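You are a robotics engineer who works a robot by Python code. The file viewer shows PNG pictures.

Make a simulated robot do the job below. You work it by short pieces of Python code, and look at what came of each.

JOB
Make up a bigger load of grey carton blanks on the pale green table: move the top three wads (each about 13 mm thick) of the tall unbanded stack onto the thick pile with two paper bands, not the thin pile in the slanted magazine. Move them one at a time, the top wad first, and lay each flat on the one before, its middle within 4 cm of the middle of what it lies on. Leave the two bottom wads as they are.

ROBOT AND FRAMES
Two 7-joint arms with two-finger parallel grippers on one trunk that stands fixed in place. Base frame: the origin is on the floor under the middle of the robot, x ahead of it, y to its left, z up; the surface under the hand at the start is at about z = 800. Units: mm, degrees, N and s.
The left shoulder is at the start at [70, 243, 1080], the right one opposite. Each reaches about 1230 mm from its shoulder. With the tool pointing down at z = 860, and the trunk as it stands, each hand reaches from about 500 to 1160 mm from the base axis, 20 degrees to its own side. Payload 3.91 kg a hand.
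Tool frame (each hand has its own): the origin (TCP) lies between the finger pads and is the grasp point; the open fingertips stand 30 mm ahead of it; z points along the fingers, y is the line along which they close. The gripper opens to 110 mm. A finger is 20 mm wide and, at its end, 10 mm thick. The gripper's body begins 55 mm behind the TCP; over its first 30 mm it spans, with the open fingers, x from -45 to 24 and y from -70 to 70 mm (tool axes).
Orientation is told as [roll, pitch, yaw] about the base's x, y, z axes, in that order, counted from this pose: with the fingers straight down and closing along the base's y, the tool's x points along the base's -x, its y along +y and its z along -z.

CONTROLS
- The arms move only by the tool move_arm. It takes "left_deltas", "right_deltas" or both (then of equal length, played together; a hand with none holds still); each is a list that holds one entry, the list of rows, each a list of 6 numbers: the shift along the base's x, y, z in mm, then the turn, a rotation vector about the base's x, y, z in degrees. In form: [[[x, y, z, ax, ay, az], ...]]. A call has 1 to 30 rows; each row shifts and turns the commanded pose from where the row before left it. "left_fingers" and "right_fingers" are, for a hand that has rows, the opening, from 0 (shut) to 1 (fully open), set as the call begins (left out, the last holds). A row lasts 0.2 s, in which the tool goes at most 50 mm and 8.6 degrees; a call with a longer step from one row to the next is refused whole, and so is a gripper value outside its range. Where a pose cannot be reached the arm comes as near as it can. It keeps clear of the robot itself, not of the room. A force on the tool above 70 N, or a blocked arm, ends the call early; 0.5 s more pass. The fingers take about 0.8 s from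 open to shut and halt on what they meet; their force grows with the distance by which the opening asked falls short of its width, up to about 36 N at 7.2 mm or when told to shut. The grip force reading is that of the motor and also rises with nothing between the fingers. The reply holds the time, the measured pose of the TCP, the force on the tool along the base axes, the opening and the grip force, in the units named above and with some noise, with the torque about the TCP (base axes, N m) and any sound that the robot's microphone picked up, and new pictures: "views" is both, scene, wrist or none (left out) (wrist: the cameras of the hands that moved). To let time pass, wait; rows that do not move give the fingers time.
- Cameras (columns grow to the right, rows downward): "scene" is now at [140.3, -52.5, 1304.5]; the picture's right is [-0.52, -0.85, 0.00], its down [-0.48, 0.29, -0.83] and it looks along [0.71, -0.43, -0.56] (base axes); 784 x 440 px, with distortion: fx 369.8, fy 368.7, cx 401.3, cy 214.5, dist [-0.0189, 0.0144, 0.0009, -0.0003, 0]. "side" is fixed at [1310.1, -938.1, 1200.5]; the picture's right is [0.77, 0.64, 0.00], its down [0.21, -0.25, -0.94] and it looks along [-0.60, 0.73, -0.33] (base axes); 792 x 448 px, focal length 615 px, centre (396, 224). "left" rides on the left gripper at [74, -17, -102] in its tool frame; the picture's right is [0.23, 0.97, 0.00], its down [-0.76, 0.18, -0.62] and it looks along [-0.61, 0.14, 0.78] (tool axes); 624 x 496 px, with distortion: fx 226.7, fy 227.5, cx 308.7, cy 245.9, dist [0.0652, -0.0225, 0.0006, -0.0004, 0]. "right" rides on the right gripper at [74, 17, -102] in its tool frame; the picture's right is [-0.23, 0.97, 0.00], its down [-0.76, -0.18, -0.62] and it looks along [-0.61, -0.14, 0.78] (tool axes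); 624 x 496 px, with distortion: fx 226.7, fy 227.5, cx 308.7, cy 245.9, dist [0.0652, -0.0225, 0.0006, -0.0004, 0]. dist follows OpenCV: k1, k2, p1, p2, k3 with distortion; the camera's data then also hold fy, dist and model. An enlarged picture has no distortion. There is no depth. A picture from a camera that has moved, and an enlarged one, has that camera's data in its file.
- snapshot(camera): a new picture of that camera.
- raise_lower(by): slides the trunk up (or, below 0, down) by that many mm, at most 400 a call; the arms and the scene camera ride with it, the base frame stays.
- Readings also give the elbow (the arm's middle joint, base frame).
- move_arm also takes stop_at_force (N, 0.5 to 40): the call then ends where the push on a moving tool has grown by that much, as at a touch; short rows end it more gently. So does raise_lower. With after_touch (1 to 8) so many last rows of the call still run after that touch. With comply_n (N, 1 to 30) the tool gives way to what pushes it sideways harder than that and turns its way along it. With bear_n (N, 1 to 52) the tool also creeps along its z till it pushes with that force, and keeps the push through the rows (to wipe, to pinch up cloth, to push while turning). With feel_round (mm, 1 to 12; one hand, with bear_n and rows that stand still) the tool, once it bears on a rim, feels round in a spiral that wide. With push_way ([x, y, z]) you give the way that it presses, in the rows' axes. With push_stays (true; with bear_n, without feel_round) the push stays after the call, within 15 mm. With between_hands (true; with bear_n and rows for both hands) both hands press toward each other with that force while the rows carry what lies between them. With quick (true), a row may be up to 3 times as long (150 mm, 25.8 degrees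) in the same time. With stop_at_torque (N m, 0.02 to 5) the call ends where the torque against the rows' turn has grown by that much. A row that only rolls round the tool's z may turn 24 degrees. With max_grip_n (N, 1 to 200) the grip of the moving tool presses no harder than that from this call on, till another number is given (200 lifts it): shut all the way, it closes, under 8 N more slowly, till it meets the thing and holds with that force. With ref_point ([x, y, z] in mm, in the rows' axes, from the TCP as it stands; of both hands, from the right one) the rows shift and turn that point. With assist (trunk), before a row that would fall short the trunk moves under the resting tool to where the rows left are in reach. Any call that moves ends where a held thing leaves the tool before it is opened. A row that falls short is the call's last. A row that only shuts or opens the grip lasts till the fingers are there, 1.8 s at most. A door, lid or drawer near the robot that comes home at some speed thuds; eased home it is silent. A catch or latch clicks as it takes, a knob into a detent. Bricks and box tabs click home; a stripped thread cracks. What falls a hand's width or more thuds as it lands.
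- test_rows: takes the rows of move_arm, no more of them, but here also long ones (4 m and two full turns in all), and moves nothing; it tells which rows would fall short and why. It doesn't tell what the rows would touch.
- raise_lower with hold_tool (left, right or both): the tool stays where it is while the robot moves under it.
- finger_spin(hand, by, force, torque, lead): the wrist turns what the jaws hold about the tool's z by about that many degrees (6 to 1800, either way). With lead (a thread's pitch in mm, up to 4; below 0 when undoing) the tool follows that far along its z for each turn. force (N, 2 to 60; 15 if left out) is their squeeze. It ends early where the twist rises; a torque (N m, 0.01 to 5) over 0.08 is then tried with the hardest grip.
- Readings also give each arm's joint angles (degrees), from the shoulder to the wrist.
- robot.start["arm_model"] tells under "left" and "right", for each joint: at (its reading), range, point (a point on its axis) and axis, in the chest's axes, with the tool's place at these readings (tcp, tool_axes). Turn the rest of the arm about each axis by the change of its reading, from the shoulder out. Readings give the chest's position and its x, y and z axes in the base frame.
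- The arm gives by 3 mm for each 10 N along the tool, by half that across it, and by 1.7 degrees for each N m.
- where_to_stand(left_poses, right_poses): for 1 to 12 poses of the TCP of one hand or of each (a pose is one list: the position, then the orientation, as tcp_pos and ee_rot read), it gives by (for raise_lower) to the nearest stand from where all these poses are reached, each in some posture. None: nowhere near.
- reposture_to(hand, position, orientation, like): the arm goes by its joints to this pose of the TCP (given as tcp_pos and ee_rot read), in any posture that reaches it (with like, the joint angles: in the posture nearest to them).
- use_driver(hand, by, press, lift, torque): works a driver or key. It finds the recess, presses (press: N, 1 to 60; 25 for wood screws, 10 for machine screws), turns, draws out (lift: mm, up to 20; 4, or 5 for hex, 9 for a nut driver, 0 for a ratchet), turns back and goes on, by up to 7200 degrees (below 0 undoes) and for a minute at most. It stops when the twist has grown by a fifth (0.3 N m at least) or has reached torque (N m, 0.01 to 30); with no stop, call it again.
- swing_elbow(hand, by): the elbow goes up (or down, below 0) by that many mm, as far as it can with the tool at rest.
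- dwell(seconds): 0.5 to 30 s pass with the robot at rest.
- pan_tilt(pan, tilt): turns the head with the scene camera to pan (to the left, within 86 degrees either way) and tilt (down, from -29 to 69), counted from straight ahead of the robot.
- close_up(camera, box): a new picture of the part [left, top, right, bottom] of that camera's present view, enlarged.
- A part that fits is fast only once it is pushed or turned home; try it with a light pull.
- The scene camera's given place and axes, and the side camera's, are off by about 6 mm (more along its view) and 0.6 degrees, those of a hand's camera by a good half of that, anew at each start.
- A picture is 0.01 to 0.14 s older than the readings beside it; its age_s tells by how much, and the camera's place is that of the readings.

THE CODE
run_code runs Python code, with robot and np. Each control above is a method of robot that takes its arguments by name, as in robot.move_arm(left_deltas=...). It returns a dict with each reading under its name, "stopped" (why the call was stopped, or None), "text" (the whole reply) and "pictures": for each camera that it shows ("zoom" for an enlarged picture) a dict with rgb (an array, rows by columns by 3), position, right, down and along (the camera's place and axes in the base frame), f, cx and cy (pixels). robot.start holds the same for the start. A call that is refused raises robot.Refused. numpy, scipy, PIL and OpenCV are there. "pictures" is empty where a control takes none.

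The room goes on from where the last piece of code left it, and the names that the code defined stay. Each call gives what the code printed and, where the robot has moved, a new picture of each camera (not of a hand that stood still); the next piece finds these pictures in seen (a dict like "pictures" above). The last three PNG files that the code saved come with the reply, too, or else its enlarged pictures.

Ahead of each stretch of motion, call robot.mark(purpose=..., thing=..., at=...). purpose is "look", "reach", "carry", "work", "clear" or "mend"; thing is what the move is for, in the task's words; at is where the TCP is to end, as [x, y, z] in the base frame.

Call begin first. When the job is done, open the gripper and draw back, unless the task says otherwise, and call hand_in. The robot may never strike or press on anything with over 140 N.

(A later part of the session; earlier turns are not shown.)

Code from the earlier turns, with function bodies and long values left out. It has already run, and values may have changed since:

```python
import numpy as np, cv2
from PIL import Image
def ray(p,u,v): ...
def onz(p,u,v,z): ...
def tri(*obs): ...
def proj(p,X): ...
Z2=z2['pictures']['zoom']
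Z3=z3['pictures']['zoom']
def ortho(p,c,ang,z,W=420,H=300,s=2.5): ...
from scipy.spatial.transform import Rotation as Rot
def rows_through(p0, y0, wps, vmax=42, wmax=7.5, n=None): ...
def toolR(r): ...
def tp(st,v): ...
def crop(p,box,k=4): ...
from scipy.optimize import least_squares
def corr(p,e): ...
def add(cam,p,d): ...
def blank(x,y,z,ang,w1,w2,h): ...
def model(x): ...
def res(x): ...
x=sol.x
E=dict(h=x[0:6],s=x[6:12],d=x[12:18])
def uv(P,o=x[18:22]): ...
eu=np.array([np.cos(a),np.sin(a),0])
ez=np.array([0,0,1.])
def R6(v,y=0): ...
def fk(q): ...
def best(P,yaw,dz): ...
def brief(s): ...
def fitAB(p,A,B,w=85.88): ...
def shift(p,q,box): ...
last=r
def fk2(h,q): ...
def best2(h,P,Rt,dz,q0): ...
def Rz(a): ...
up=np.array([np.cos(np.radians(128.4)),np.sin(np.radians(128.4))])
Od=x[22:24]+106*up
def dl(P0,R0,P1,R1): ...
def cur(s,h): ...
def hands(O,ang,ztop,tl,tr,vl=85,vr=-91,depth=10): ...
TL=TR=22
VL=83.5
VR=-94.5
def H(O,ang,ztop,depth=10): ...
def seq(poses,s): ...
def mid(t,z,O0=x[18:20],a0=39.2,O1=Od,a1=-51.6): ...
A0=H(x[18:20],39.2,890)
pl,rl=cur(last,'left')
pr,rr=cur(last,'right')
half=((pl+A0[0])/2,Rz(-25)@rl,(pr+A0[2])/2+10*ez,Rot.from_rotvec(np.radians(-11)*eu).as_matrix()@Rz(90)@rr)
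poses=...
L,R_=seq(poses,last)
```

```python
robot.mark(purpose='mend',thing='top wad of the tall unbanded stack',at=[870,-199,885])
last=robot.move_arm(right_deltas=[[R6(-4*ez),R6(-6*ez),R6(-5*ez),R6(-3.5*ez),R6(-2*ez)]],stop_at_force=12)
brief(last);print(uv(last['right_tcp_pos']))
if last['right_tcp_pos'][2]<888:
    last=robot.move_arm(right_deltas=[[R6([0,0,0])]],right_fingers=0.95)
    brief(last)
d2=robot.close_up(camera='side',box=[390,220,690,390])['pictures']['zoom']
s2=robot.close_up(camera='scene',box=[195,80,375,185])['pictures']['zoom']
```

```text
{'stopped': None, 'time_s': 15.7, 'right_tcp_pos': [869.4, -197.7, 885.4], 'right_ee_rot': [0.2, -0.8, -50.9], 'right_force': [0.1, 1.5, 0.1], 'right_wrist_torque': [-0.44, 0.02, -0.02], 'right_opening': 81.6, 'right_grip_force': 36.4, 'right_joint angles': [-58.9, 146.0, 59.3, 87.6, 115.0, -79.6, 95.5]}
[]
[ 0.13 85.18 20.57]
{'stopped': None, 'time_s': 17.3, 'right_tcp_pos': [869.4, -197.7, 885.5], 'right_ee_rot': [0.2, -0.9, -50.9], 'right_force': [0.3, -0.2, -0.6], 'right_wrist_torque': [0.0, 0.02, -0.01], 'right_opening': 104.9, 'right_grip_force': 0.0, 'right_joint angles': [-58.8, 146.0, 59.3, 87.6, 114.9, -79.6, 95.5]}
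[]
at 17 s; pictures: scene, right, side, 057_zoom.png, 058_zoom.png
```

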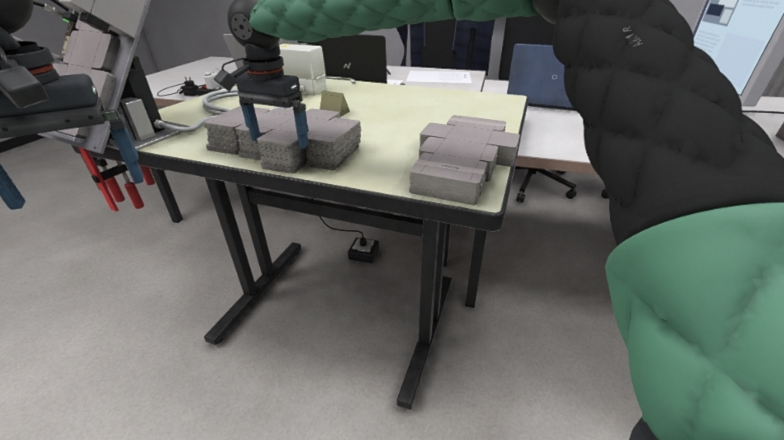

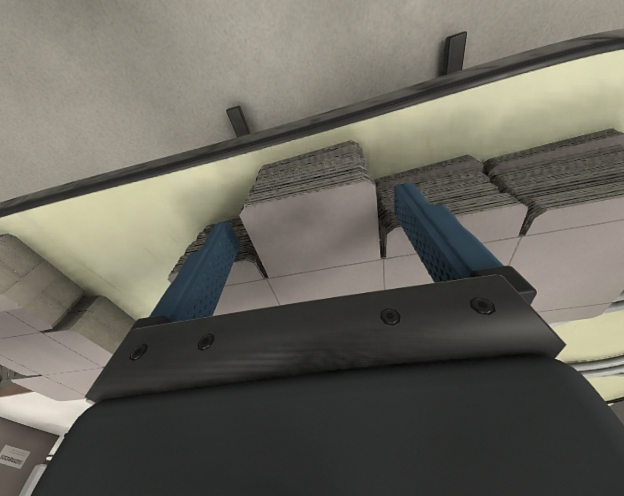

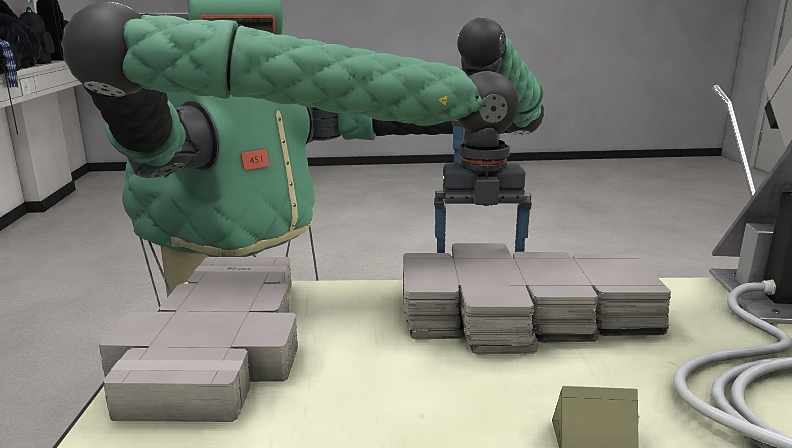

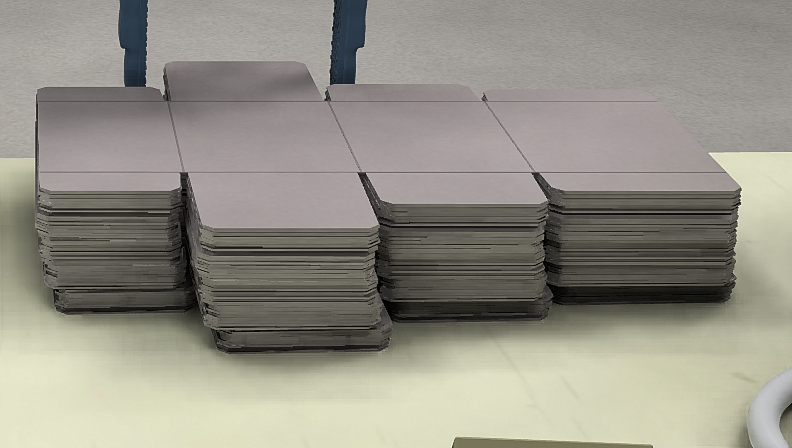

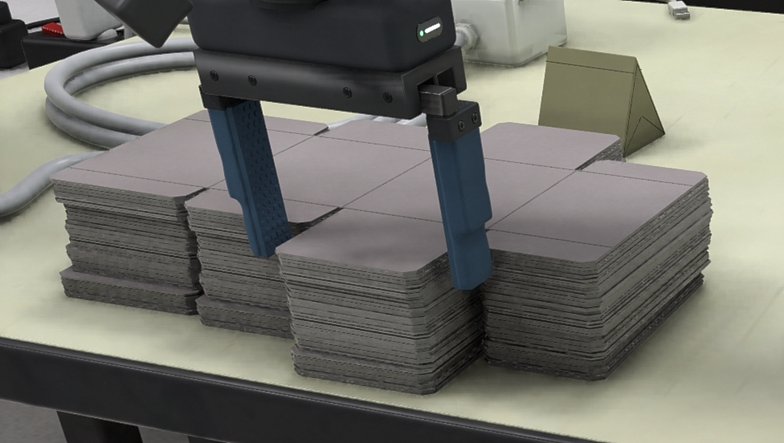

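```python
def ease(N,r=0.25,lo=0.2):
    t=(np.arange(N)+.5)/N;w=np.minimum(1,np.minimum(t,1-t)/r)*(1-lo)+lo
    s=np.r_[0,np.cumsum(w)];return s/s[-1]
def sm(a): a=np.clip(a,0,1);return a*a*(3-2*a)
def tilt(ang,tau): return Rot.from_rotvec(np.radians(-tau)*Rz(ang)[:,0]).as_matrix()
def chk(L,R_):
    for n,r in(('L',L),('R',R_)):
        r=np.array(r);print(n,len(r),np.linalg.norm(r[:,:3],axis=1).max().round(1),np.linalg.norm(r[:,3:],axis=1).max().round(1),end='; ')
    print(robot.test_rows(left_deltas=[L],right_deltas=[R_])['text'])
VL=84.5;VR=-96
O=x[18:20]+0.8*eu[:2]
A0=H(O,39.2,864.8+24)
pl,rl=cur(last,'left');pr,rr=cur(last,'right')
N=30;sl=ease(N);sr=np.r_[0,0,0,ease(27,0.16,0.3)]
poses=[]
for i in range(1,N+1):
    a_,b_=sl[i],sr[i]
    PL=pl+(A0[0]-pl)*a_;PL[2]=pl[2]+(A0[0][2]-pl[2])*sm((a_-0.4)/0.6)
    RL=tilt(39.2,TL*a_)@Rz(-50.9*a_)@rl
    PR=pr+(A0[2]-pr)*b_;PR[2]=pr[2]+45*sm(i/5)+(A0[2][2]-pr[2]-45)*sm((i-22)/8)
    RR=tilt(39.2,TR*b_)@Rz(180.1*b_)@rr
    # fold the small start errors out along the way
    eL=Rot.from_matrix(A0[1]@(tilt(39.2,TL)@Rz(-50.9)@rl).T).as_rotvec();eR=Rot.from_matrix(A0[3]@(tilt(39.2,TR)@Rz(180.1)@rr).T).as_rotvec()
    poses.append((PL,Rot.from_rotvec(eL*a_).as_matrix()@RL,PR,Rot.from_rotvec(eR*b_).as_matrix()@RR))
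L,R_=seq(poses,last);chk(L,R_)
print(np.array([np.r_[p[0],p[2],np.linalg.norm(p[0]-p[2])] for p in poses])[::3])
```

```text
L 30 14.5 2.3; R 30 13.3 7.6; every row is in reach
[[ 681.64   86.36  951.1   869.4  -197.7   890.18  345.92]
 [ 692.33   70.14  951.1   871.11 -199.78  925.82  324.75]
 [ 710.36   42.79  951.1   880.63 -211.36  930.5   306.61]
 [ 733.27    8.03  951.1   894.12 -227.78  930.5   286.19]
 [ 756.19  -26.73  951.01  907.61 -244.19  930.5   265.78]
 [ 779.1   -61.49  945.36  921.11 -260.61  930.5   245.02]
 [ 802.02  -96.26  934.13  934.6  -277.03  930.5   224.21]
 [ 824.93 -131.02  921.72  948.09 -293.44  930.5   204.02]
 [ 845.4  -162.08  913.22  961.58 -309.86  924.13  188.3 ]
 [ 858.54 -182.01  910.58  973.15 -323.93  913.51  182.45]]
at 17 s; pictures: scene, side
```

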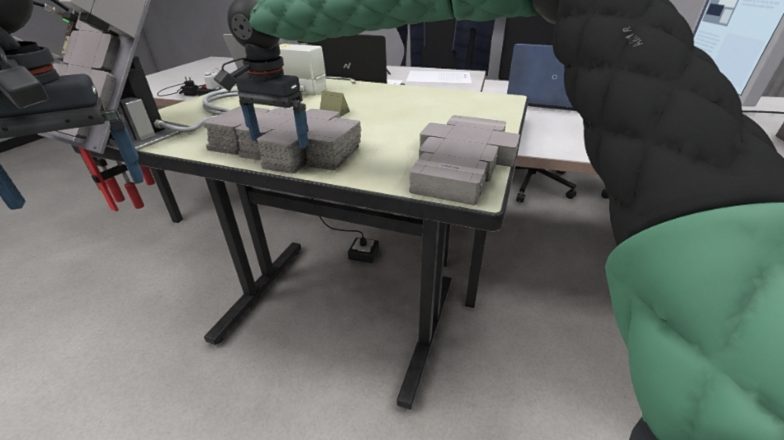

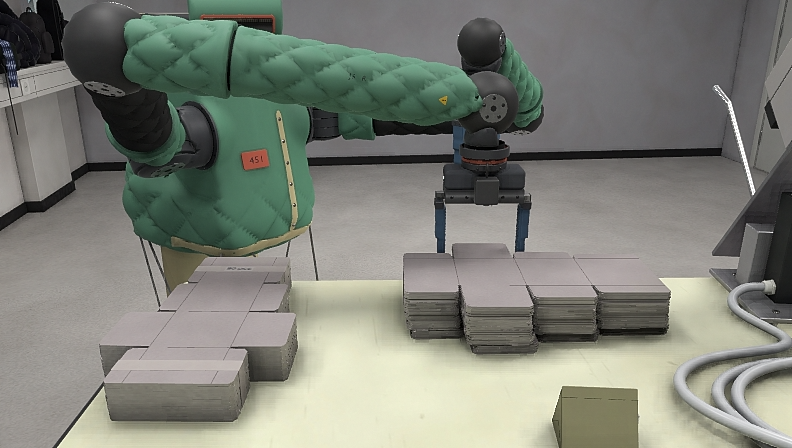

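```python
robot.mark(purpose='mend',thing='top wad of the tall unbanded stack, new grip with both hands',at=A0[2].tolist())
last=robot.move_arm(left_deltas=[L],right_deltas=[R_],left_fingers=0.95,right_fingers=0.95)
def wf(P,O,ang,z):
    return Rz(ang).T@(np.array(P)-[O[0],O[1],z])
def tips(s,h,O,ang,z):
    p,R=cur(s,h);c=p+30*R[:,2]
    c1,c2=wf(c+10*R[:,0],O,ang,z),wf(c-10*R[:,0],O,ang,z)
    y=Rz(ang).T@R[:,1]
    return 'tip u %.1f v %.1f low %.1f yaw %.1f roll %.1f'%(wf(c,O,ang,z)[0],wf(c,O,ang,z)[1],min(c1[2],c2[2]),np.degrees(np.arctan(y[1]/y[0])),np.degrees(np.arctan(y[2]/y[0])))
def b2(s,O=None,ang=None,z=None):
    print('t',s['time_s'],'stopped',s['stopped'],[l for l in s['text'].split('\n') if not l.startswith(('left_','right_','chest','trunk','head','time_s','right joints','left joints'))])
    for h in('left','right'):
        print(h,s[h+'_tcp_pos'],'F',s.get(h+'_mean force',s[h+'_force']),'T',s[h+'_wrist_torque'],'open',s[h+'_opening'],s[h+'_grip_force'],s[h+'_joint angles'])
        if O is not None: print('    ',tips(s,h,O,ang,z))
b2(last,O,39.2,864.8)
hl=robot.close_up(camera='left',box=[180,130,460,352])['pictures']['zoom']
hr=robot.close_up(camera='right',box=[180,130,460,352])['pictures']['zoom']
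d2=robot.close_up(camera='side',box=[410,215,580,311])['pictures']['zoom']
```

```text
t 24.4 stopped None []
left [859.6, -188.6, 911.9] F [-0.7, -0.2, -0.2] T [0.01, 0.01, 0.03] open 105.1 0.1 [93.1, 11.1, -75.6, 80.9, 83.2, -83.9, 18.8]
     tip u -2.6 v 87.1 low 15.5 yaw -0.1 roll -0.3
right [978.9, -330.4, 910.1] F [0.5, 0.6, 0.1] T [-0.03, 0.01, -0.02] open 104.9 0.0 [-63.2, 145.0, 63.0, 75.8, 90.3, -83.8, -91.8]
     tip u 0.3 v -98.5 low 13.8 yaw -0.4 roll 0.0
at 24 s; pictures: scene, right, left, side, 063_zoom.png, 064_zoom.png, 065_zoom.png
```

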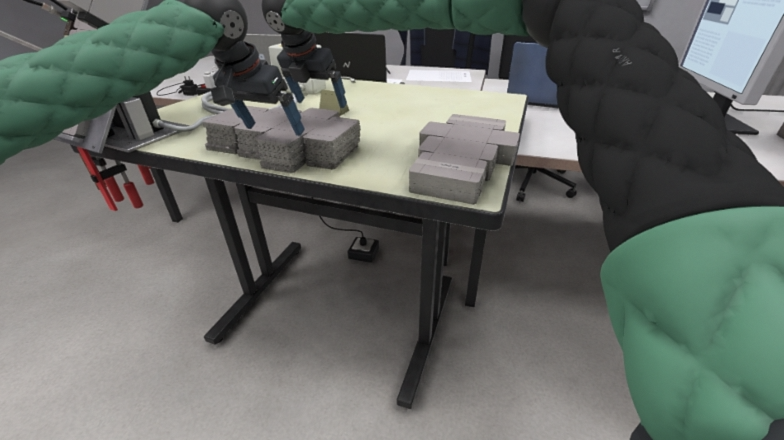

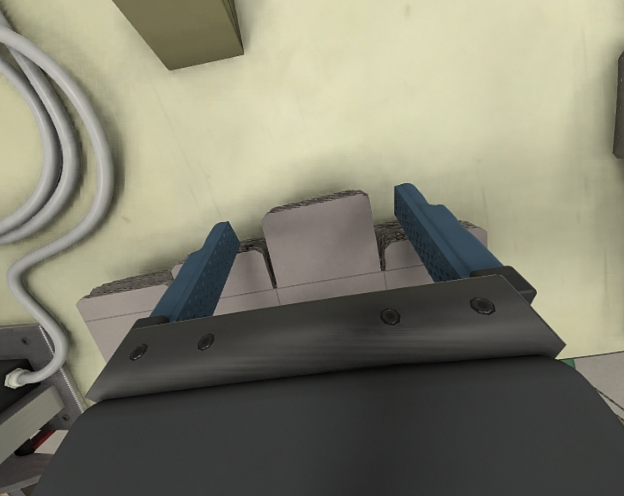

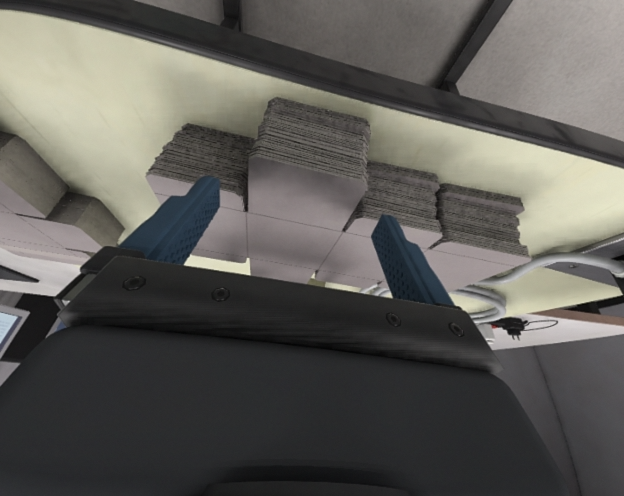

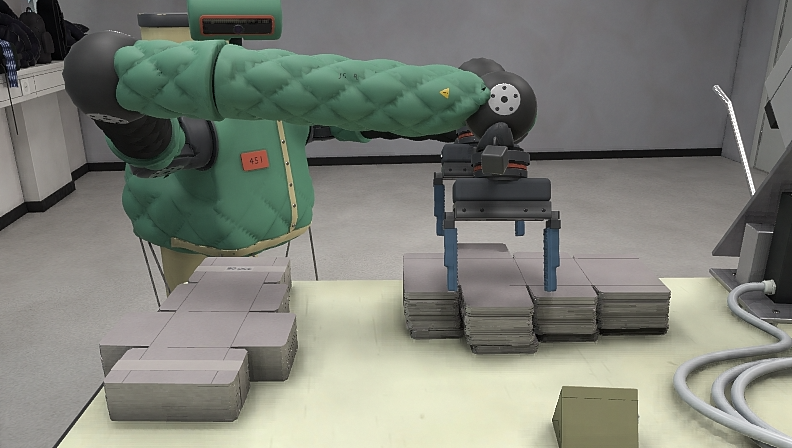

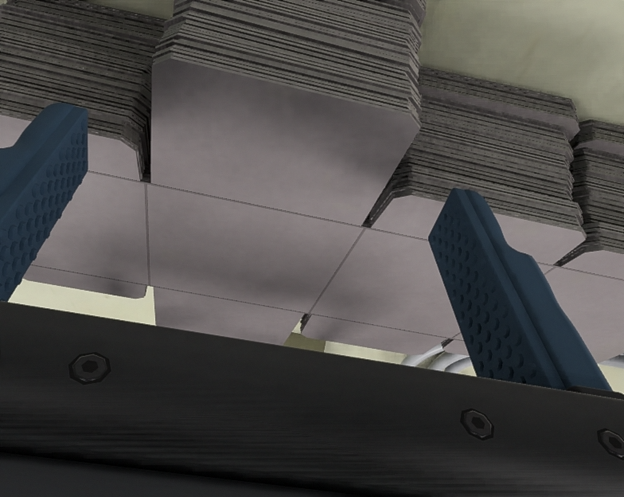

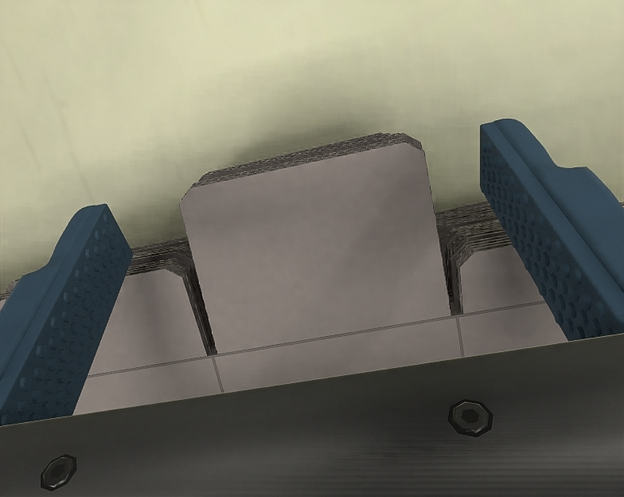

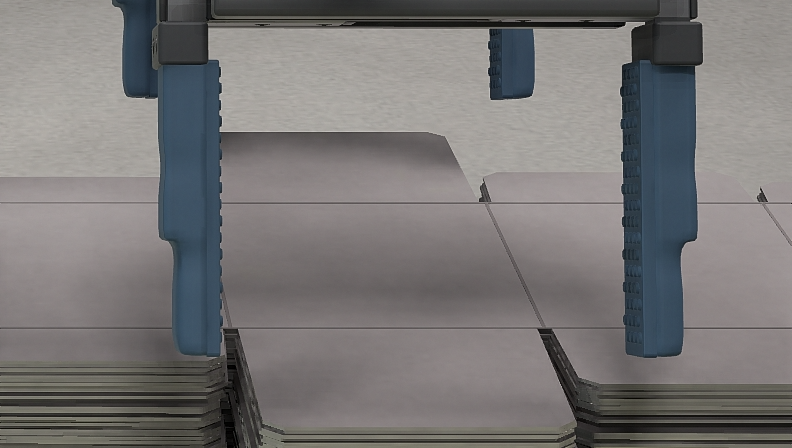

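```python
q=corr(hr,E['h'])
for n,p_ in dict(E=(214,355),D=(458,317),mid=(167,268),end=(475,251),f1=(193,187),f2=(408,143),c1=(181,203),c2=(425,152)).items(): print(n,wf(onz(q,*p_,864.8),O,39.2,864.8))
print(fitAB(hr,(214,355),(458,317)))
p,R=cur(last,'right')
for v in[(10,-53.5,30),(-10,-53.5,30),(10,53.5,30),(-10,53.5,30)]: print(proj(q,p+R@np.array(v))[0],end=' ')
print()
# left camera: fingertips known, wad's creases with a free offset
p,R=cur(last,'left')
fo=[((10,-53.5,30),(87,110)),((-10,-53.5,30),(88,170)),((10,53.5,30),(453,189)),((-10,53.5,30),(428,238))]
wo=[((-42.9,45.7),(146,183)),((42.9,45.7),(364,227)),((127.2,45.7),(555,266)),((-42.9,-45.7),(149,285)),((42.9,-45.7),(309,314)),((127.2,-45.7),(452,339))]
def resL(y):
    q=corr(hl,y[:6]);r=[]
    for v,u_ in fo: r+=list((proj(q,p+R@np.array(v))[0]-u_)/2.5)
    for v,u_ in wo: r+=list((proj(q,np.r_[O,864.8]+Rz(39.2)@(np.r_[v,0]+y[6:9]))[0]-u_)/1.5)
    return np.r_[r,y[:6]/np.array([2,2,3,.3,.3,.3]),y[6:9]/5]
s_=least_squares(resL,np.zeros(9));print(s_.x,np.sqrt(np.diag(np.linalg.inv(s_.jac.T@s_.jac)))[6:],np.abs(s_.fun).max());E['l']=s_.x[:6]
```

```text
E [ 43.62 -45.19   0.  ]
D [-42.01 -44.22   0.  ]
mid [ 51.36 -79.91   0.  ]
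end [-50.24 -65.92   0.  ]
f1 [  34.94 -104.91    0.  ]
f2 [ -34.81 -104.07    0.  ]
c1 [  40.33 -100.63    0.  ]
c2 [ -39.42 -100.29    0.  ]
(864.3271368786559, array([ 44.6 , -44.96,  -0.51]), array([-41.27, -44.02,  -0.51]))
[109.51 200.09] [137.34 253.13] [488.32 120.02] [487.91 185.18] 
[ 2.33  0.97 -4.17 -0.12 -0.   -0.14 -2.3  -0.48 -0.17] [0.56 1.09 0.93] 1.390340758589035
at 24 s; pictures: none, as the robot has not moved
```

```python
def goal_rows(s,tgt,N,lead=1.6):
    pl,rl=cur(s,'left');pr,rr=cur(s,'right');e=ease(N,0.3,0.35);poses=[]
    for t in e[1:]:
        th=min(1,t*lead);w=np.array([th,th,t])
        poses.append((pl+(tgt[0]-pl)*w,Rot.from_rotvec(Rot.from_matrix(tgt[1]@rl.T).as_rotvec()*th).as_matrix()@rl,
                      pr+(tgt[2]-pr)*w,Rot.from_rotvec(Rot.from_matrix(tgt[3]@rr.T).as_rotvec()*th).as_matrix()@rr))
    return seq(poses,s)
VL=85;VR=-96.5
T=H(O,39.2,864.7,depth=9.3);T[0]=T[0]-1.0*eu;T[2]=T[2]+0.4*eu
L,R_=goal_rows(last,T,5)
robot.mark(purpose='reach',thing='top wad of the tall unbanded stack',at=T[2].tolist())
last=robot.move_arm(left_deltas=[L],right_deltas=[R_],left_fingers=0.87,right_fingers=0.87,stop_at_force=6)
b2(last,O,39.2,864.7)
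s2=robot.close_up(camera='scene',box=[230,105,340,175])['pictures']['zoom']
d2=robot.close_up(camera='side',box=[430,265,580,350])['pictures']['zoom']
```

```text
t 26.0 stopped None []
left [862.7, -189.6, 886.8] F [-0.2, 0.1, 1.1] T [0.02, 0.01, 0.0] open 96.2 0.1 [91.7, 11.1, -76.5, 81.1, 81.7, -83.0, 18.8]
     tip u -0.6 v 84.6 low -9.5 yaw 0.1 roll 0.2
right [976.4, -329.1, 885.5] F [0.1, -0.3, 0.4] T [-0.03, 0.02, 0.03] open 95.7 0.2 [-64.9, 144.4, 63.6, 76.8, 89.4, -83.0, -91.4]
     tip u -0.8 v -95.6 low -10.8 yaw 0.1 roll -0.2
at 26 s; pictures: scene, right, left, side, 068_zoom.png, 069_zoom.png
```

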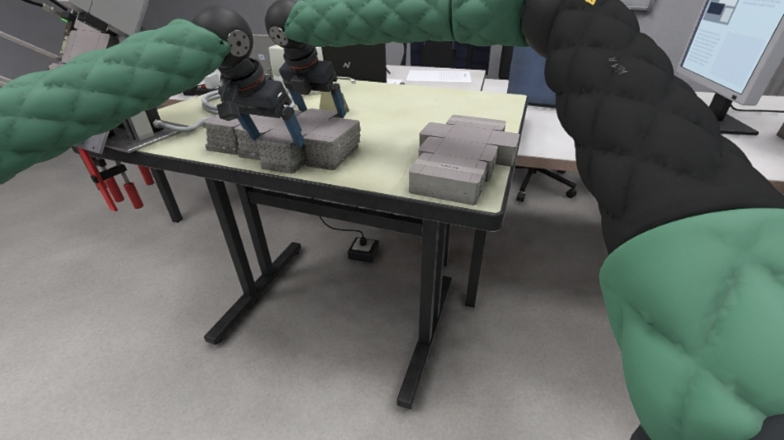

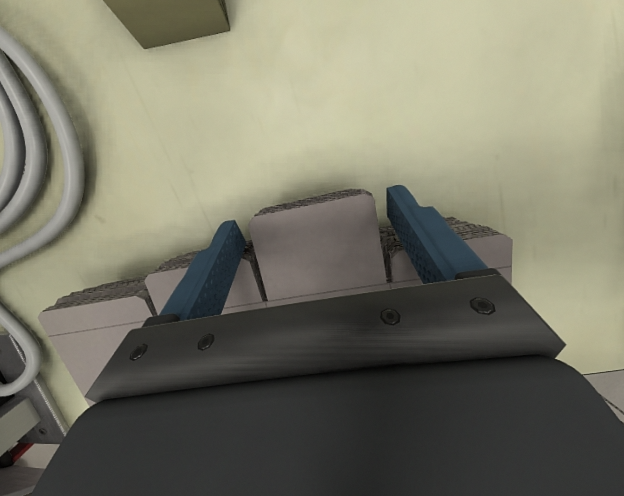

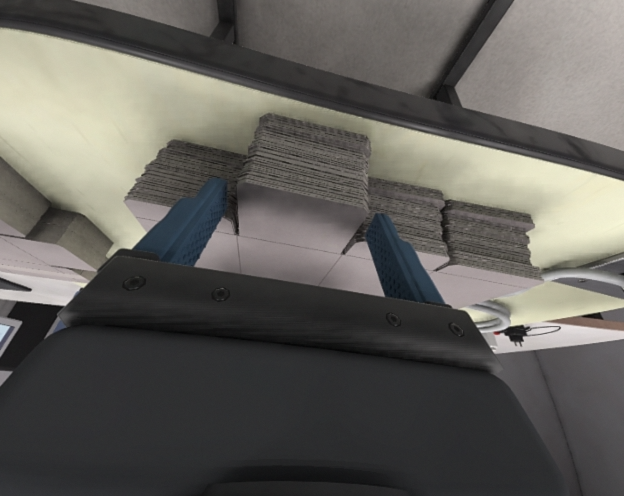

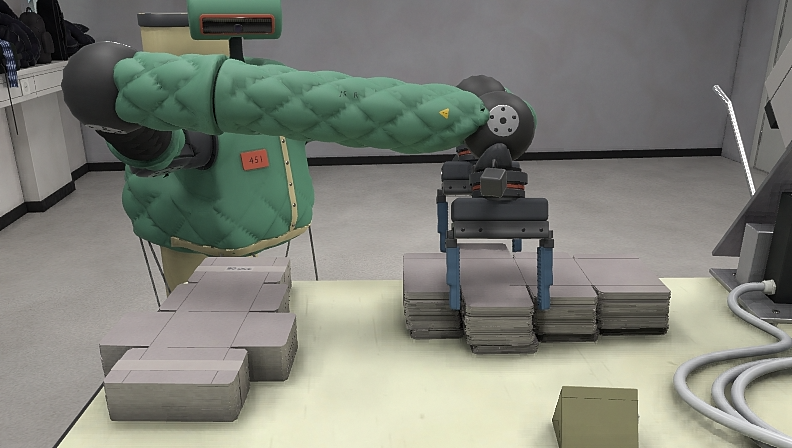

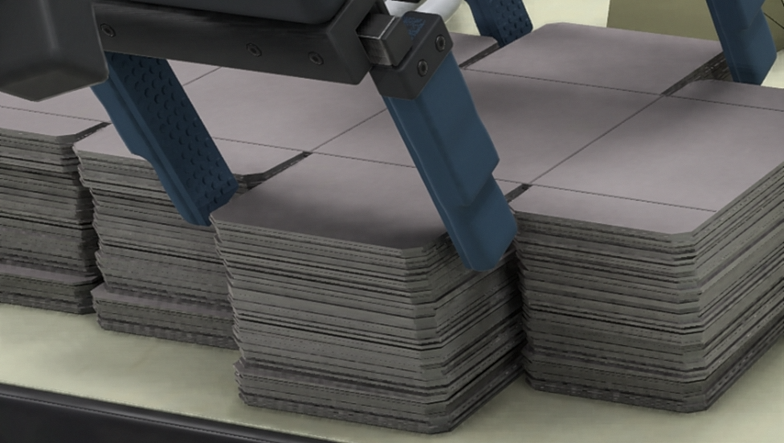

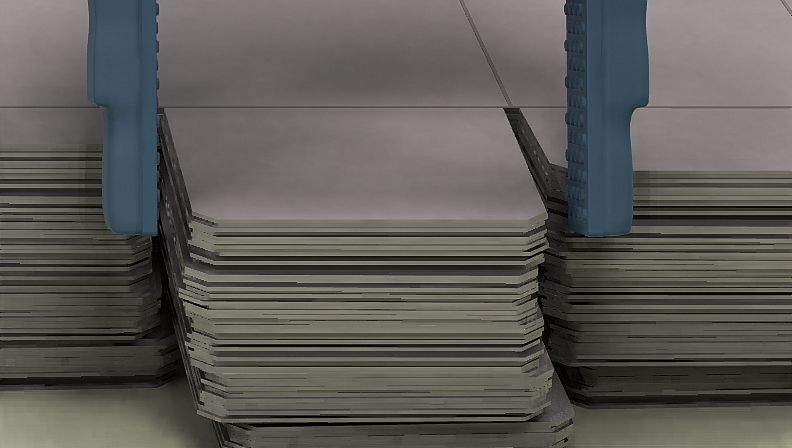

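```python
Z0=R6([0,0,0])
last=robot.move_arm(left_deltas=[[Z0]],right_deltas=[[Z0]],left_fingers=0.0,right_fingers=0.0)
b2(last,O,39.2,864.7);g1=last
if 76<last['left_opening']<86 and 76<last['right_opening']<86:
    robot.mark(purpose='carry',thing='top wad (first)',at=(np.array(last['right_tcp_pos'])+22*ez).tolist())
    up_=[R6(d*ez) for d in(3,6,8,5)]
    last=robot.move_arm(left_deltas=[up_],right_deltas=[up_])
    b2(last,O,39.2,864.7)
d2=robot.close_up(camera='side',box=[390,200,690,370])['pictures']['zoom']
s2=robot.close_up(camera='scene',box=[195,80,375,185])['pictures']['zoom']
```

```text
t 27.0 stopped None []
left [862.9, -190.1, 886.7] F [0.83, -1.93, 0.23] T [0.07, -0.18, 0.14] open 81.4 36.1 [91.6, 11.1, -76.4, 81.2, 81.6, -82.9, 18.7]
     tip u -0.9 v 84.0 low -9.6 yaw -0.2 roll 0.1
right [976.0, -328.8, 885.5] F [-0.96, 1.29, 0.22] T [0.02, -0.18, -0.17] open 81.4 35.5 [-64.9, 144.3, 63.6, 76.9, 89.6, -82.9, -91.3]
     tip u -0.9 v -95.1 low -10.8 yaw 0.1 roll -0.1
t 28.1 stopped None []
left [864.3, -189.3, 908.4] F [-0.4, 3.4, -0.9] T [-0.28, 0.19, -0.01] open 81.4 36.4 [92.6, 10.8, -75.5, 80.5, 82.4, -84.1, 18.7]
     tip u 0.8 v 83.7 low 12.1 yaw 0.1 roll 0.1
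right [976.9, -328.1, 907.1] F [-0.6, -2.2, -4.0] T [-0.02, -0.15, 0.29] open 81.4 35.9 [-63.7, 144.7, 63.7, 76.0, 90.5, -84.1, -92.4]
     tip u 0.2 v -95.1 low 10.8 yaw 0.2 roll -0.2
at 28 s; pictures: scene, right, left, side, 073_zoom.png, 074_zoom.png
```

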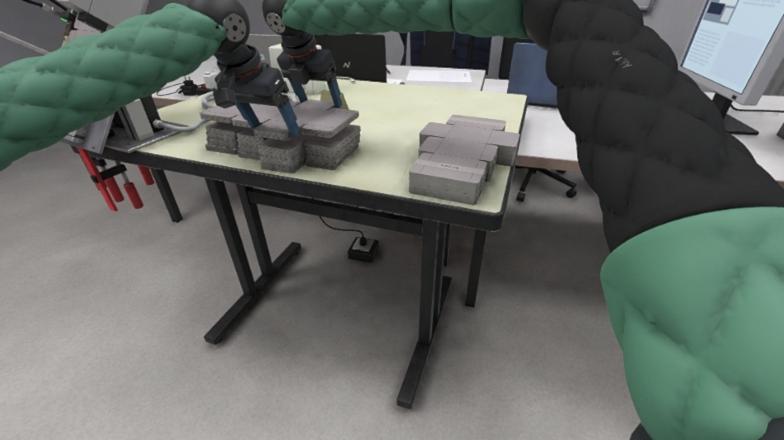

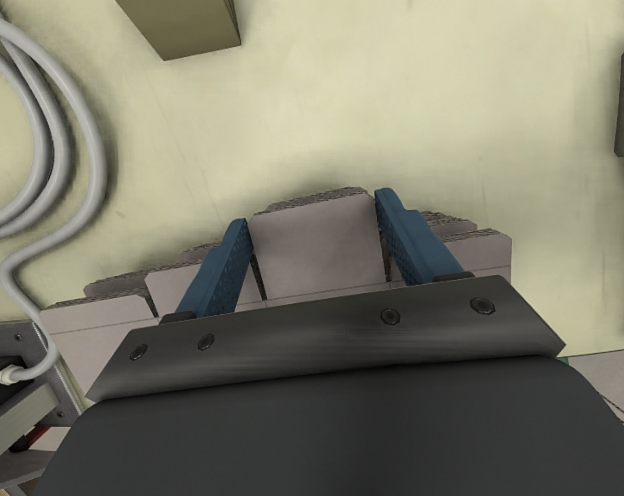

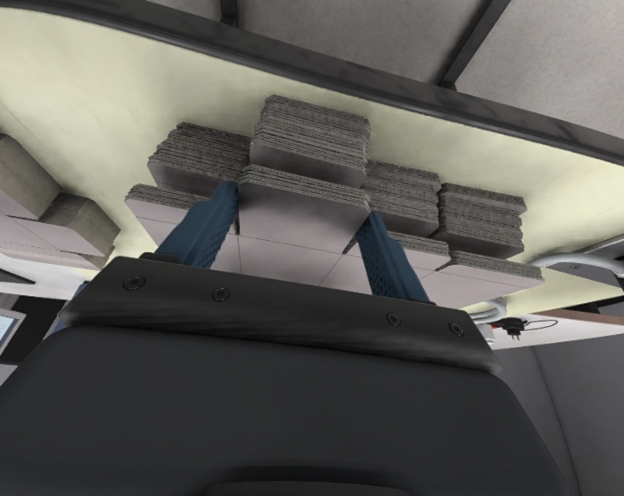

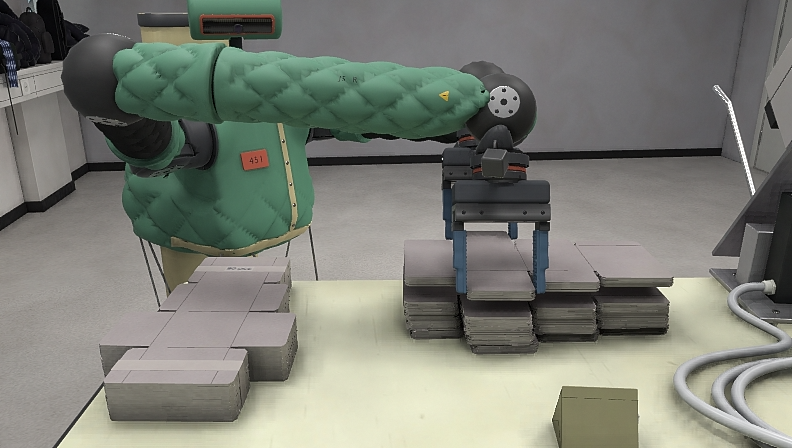

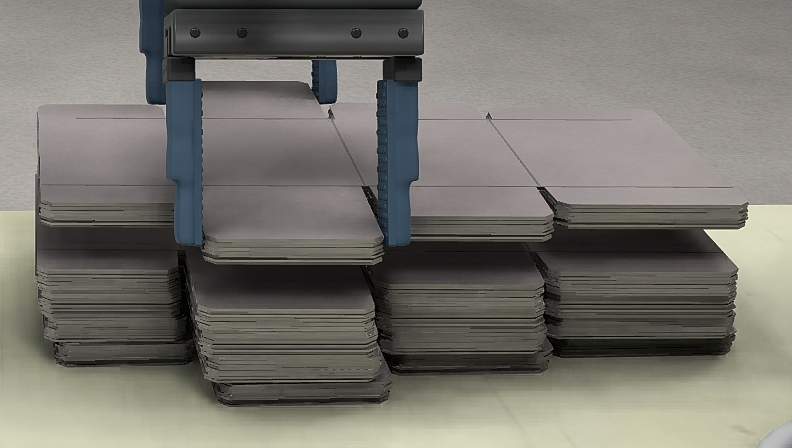

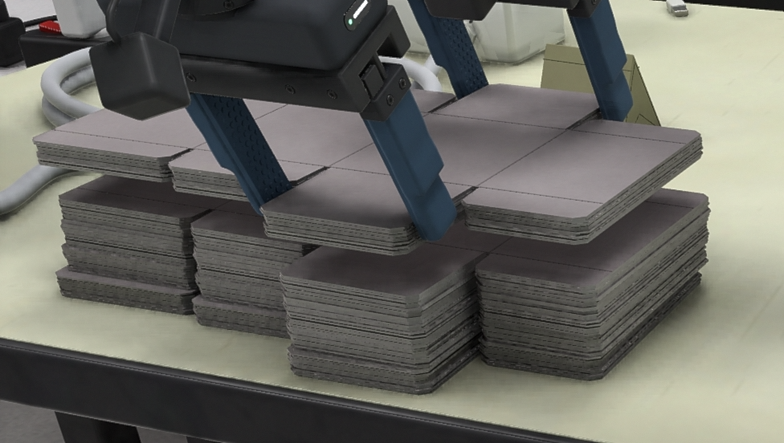

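```python
SD=corr(robot.start['pictures']['side'],E['d'])
print(tri((SD,562,386),(corr(Z2,E['s']),620,20)),tri((SD,637,389),(corr(Z2,E['s']),536,5)))
Image.fromarray(ortho(corr(Z3,E['s']),x[22:24]+54*up,128.4,844.8,s=2)).save('o1.png')
Image.fromarray(ortho(corr(Z2,E['s']),x[18:20]+54*eu[:2],39.2,864.8,s=2)).save('o2.png')
```

```text
(array([1115.71, -445.43,  860.65]), [0.4, 0.4]) (array([1172.38, -406.  ,  860.46]), [0.2, 0.2])
at 28 s; pictures: o1.png, o2.png
```

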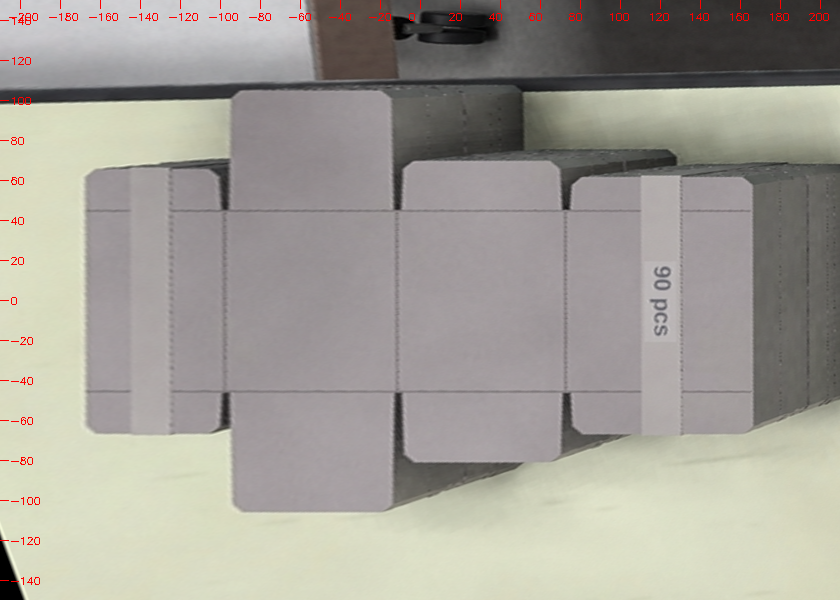

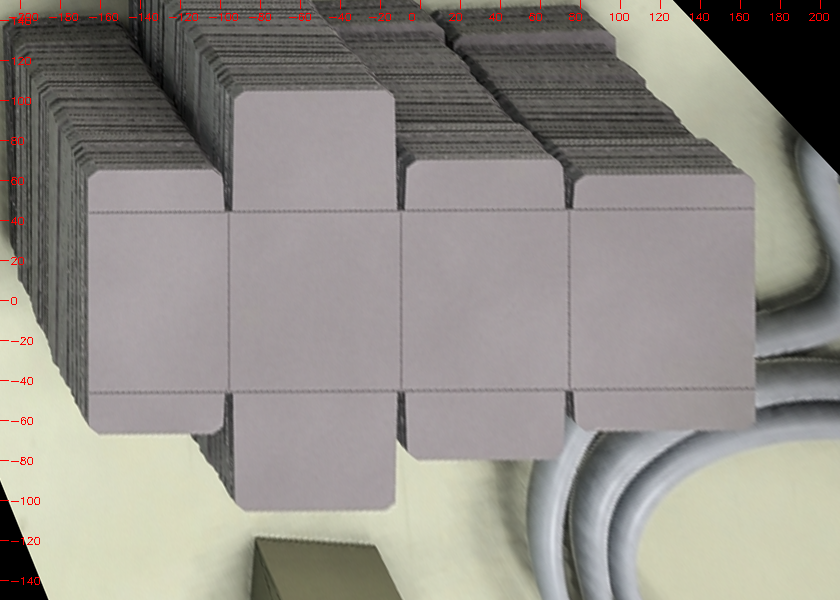

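```python
def wad_now(s,g,O,ang,ztop):
    l0,r0=np.array(g['left_tcp_pos']),np.array(g['right_tcp_pos']);l1,r1=np.array(s['left_tcp_pos']),np.array(s['right_tcp_pos'])
    da=np.degrees(np.arctan2(*(l1-r1)[1::-1])-np.arctan2(*(l0-r0)[1::-1]));da=(da+180)%360-180
    c0=np.r_[O,ztop]+54*Rz(ang)[:,0]
    return (l1+r1)/2+Rz(da)@(c0-(l0+r0)/2),ang+da
def rigid_path(s,c0,a0,c1,a1,N,zf):
    pl,rl=cur(s,'left');pr,rr=cur(s,'right');poses=[]
    for t in ease(N,0.25,0.15)[1:]:
        W=Rz(t*(a1-a0));c=c0+t*(c1-c0);c[2]=zf(t)
        poses.append((c+W@(pl-c0),W@rl,c+W@(pr-c0),W@rr))
    return poses
CP=np.r_[x[22:24]+53*up,844.8];AP=-51.6
c0,a0=wad_now(last,g1,O,39.2,864.7);print(c0,a0)
c1=CP+(13+10)*ez
poses=rigid_path(last,c0,a0,c1,AP,24,lambda t:c0[2]+(c1[2]-c0[2])*sm((t-0.72)/0.28))
L,R_=seq(poses,last);chk(L,R_)
print(robot.test_rows(left_deltas=[L+[R6(-14*ez)]],right_deltas=[R_+[R6(-14*ez)]])['text'])
```

```text
[ 966.81 -228.54  886.35] 39.0555187206471
L 24 18.1 4.8; R 24 26.8 4.8; every row is in reach
every row is in reach
at 28 s; pictures: scene, side
```

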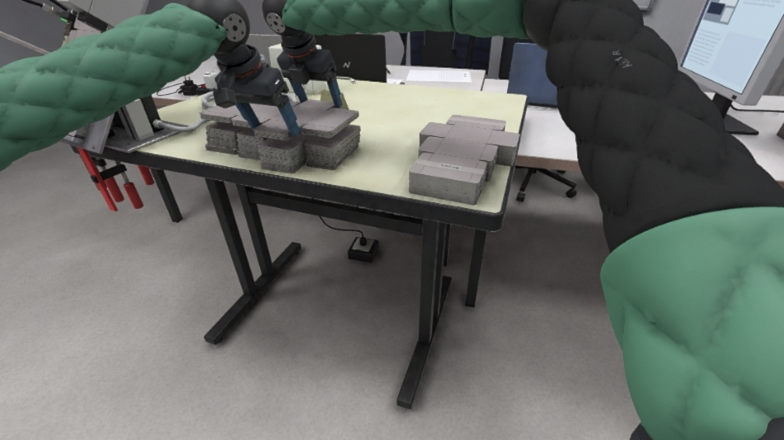

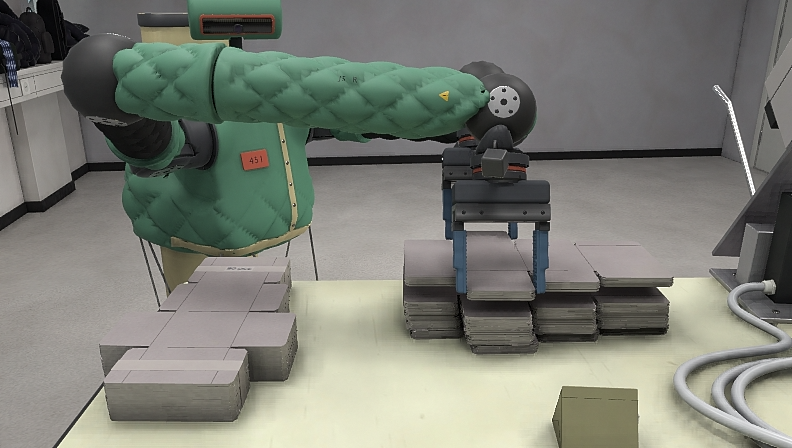

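```python
robot.mark(purpose='carry',thing='top wad (first) onto the thick pile with two paper bands',at=(poses[-1][2]-10*ez).tolist())
last=robot.move_arm(left_deltas=[L],right_deltas=[R_])
c,a_=wad_now(last,g1,O,39.2,864.7);print(c,a_,CP)
b2(last,c[:2]-54*Rz(a_)[:2,0],a_,c[2])
d2=robot.close_up(camera='side',box=[70,220,370,430])['pictures']['zoom']
s2=robot.close_up(camera='scene',box=[380,90,560,215])['pictures']['zoom']
```

```text
[ 694.44 -538.23  867.65] -51.45998232499343 [ 694.29 -538.77  844.8 ]
t 33.3 stopped None []
left [734.7, -436.0, 887.9] F [-1.5, 1.4, -0.7] T [-0.22, 0.22, -0.05] open 81.4 36.2 [91.0, -16.3, -71.6, 54.6, 101.0, -96.7, -68.0]
     tip u -0.8 v 83.8 low -11.3 yaw 0.0 roll 0.2
right [594.7, -547.5, 890.2] F [0.7, -0.8, -2.8] T [0.27, 0.1, -0.28] open 81.4 36.7 [-22.2, 116.7, 22.9, 112.3, 109.1, -101.1, -7.7]
     tip u -1.0 v -95.0 low -9.0 yaw -0.1 roll -0.1
at 33 s; pictures: scene, right, left, side, 080_zoom.png, 081_zoom.png
```

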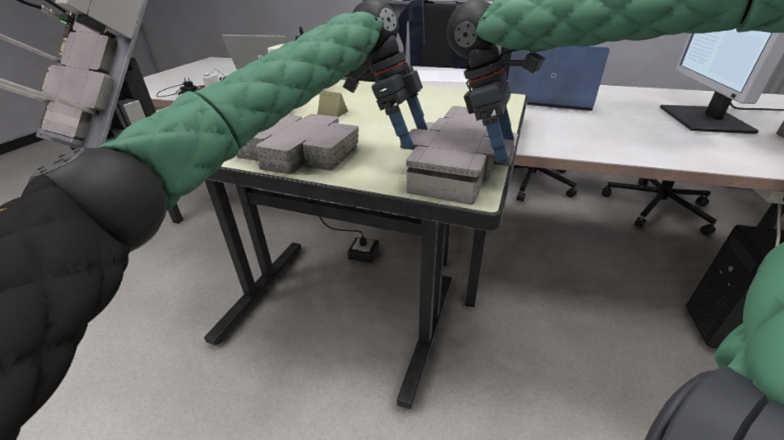

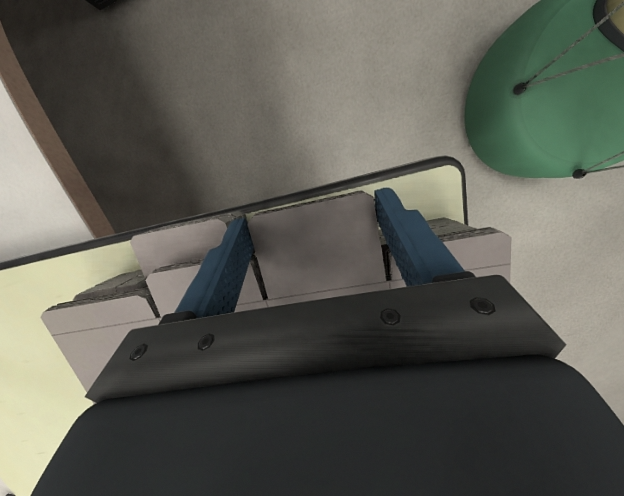

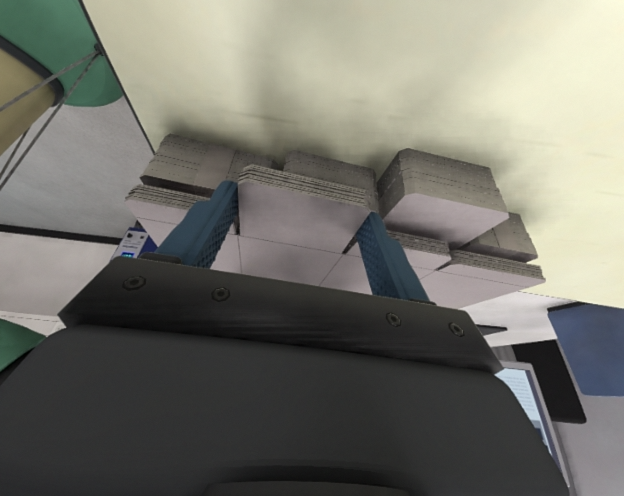

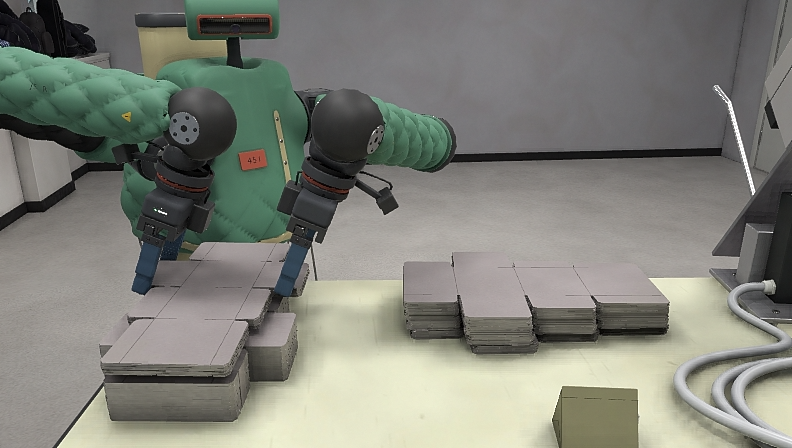

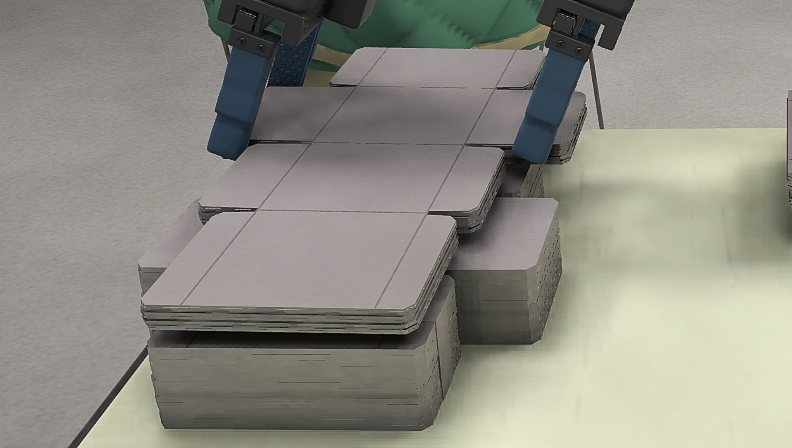

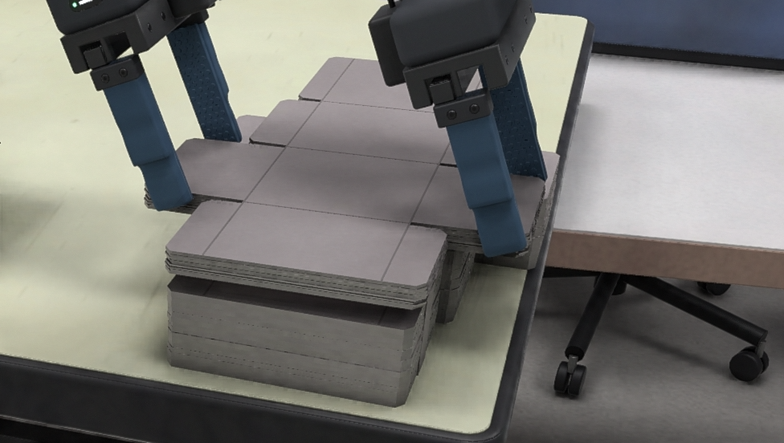

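```python
def place_rows(s,g,dz,extra=1.5):
    dL=g['left_tcp_pos'][2]+dz-s['left_tcp_pos'][2]-extra;dR=g['right_tcp_pos'][2]+dz-s['right_tcp_pos'][2]-extra
    w=[.32,.27,.2,.13,.08]
    return [R6(dL*k*ez) for k in w],[R6(dR*k*ez) for k in w]
L,R_=place_rows(last,g1,857.8-864.7)
last=robot.move_arm(left_deltas=[L],right_deltas=[R_],stop_at_force=7)
c,a_=wad_now(last,g1,O,39.2,864.7);print(c,a_)
b2(last)
d2=robot.close_up(camera='side',box=[70,220,370,430])['pictures']['zoom']
s2=robot.close_up(camera='scene',box=[380,90,560,215])['pictures']['zoom']
```

```text
[ 694.43 -538.8   857.2 ] -51.6020207777505
t 34.6 stopped None []
left [734.4, -437.1, 879.4] F [0.4, 2.2, -1.2] T [-0.66, -0.74, 0.22] open 81.4 36.3 [90.6, -16.3, -72.1, 54.9, 100.3, -96.4, -67.9]
right [595.2, -547.4, 877.8] F [0.0, -2.2, 0.3] T [0.36, -0.07, -0.27] open 81.4 36.2 [-22.8, 116.4, 22.6, 112.7, 108.3, -100.1, -7.5]
at 35 s; pictures: scene, right, left, side, 084_zoom.png, 085_zoom.png
```

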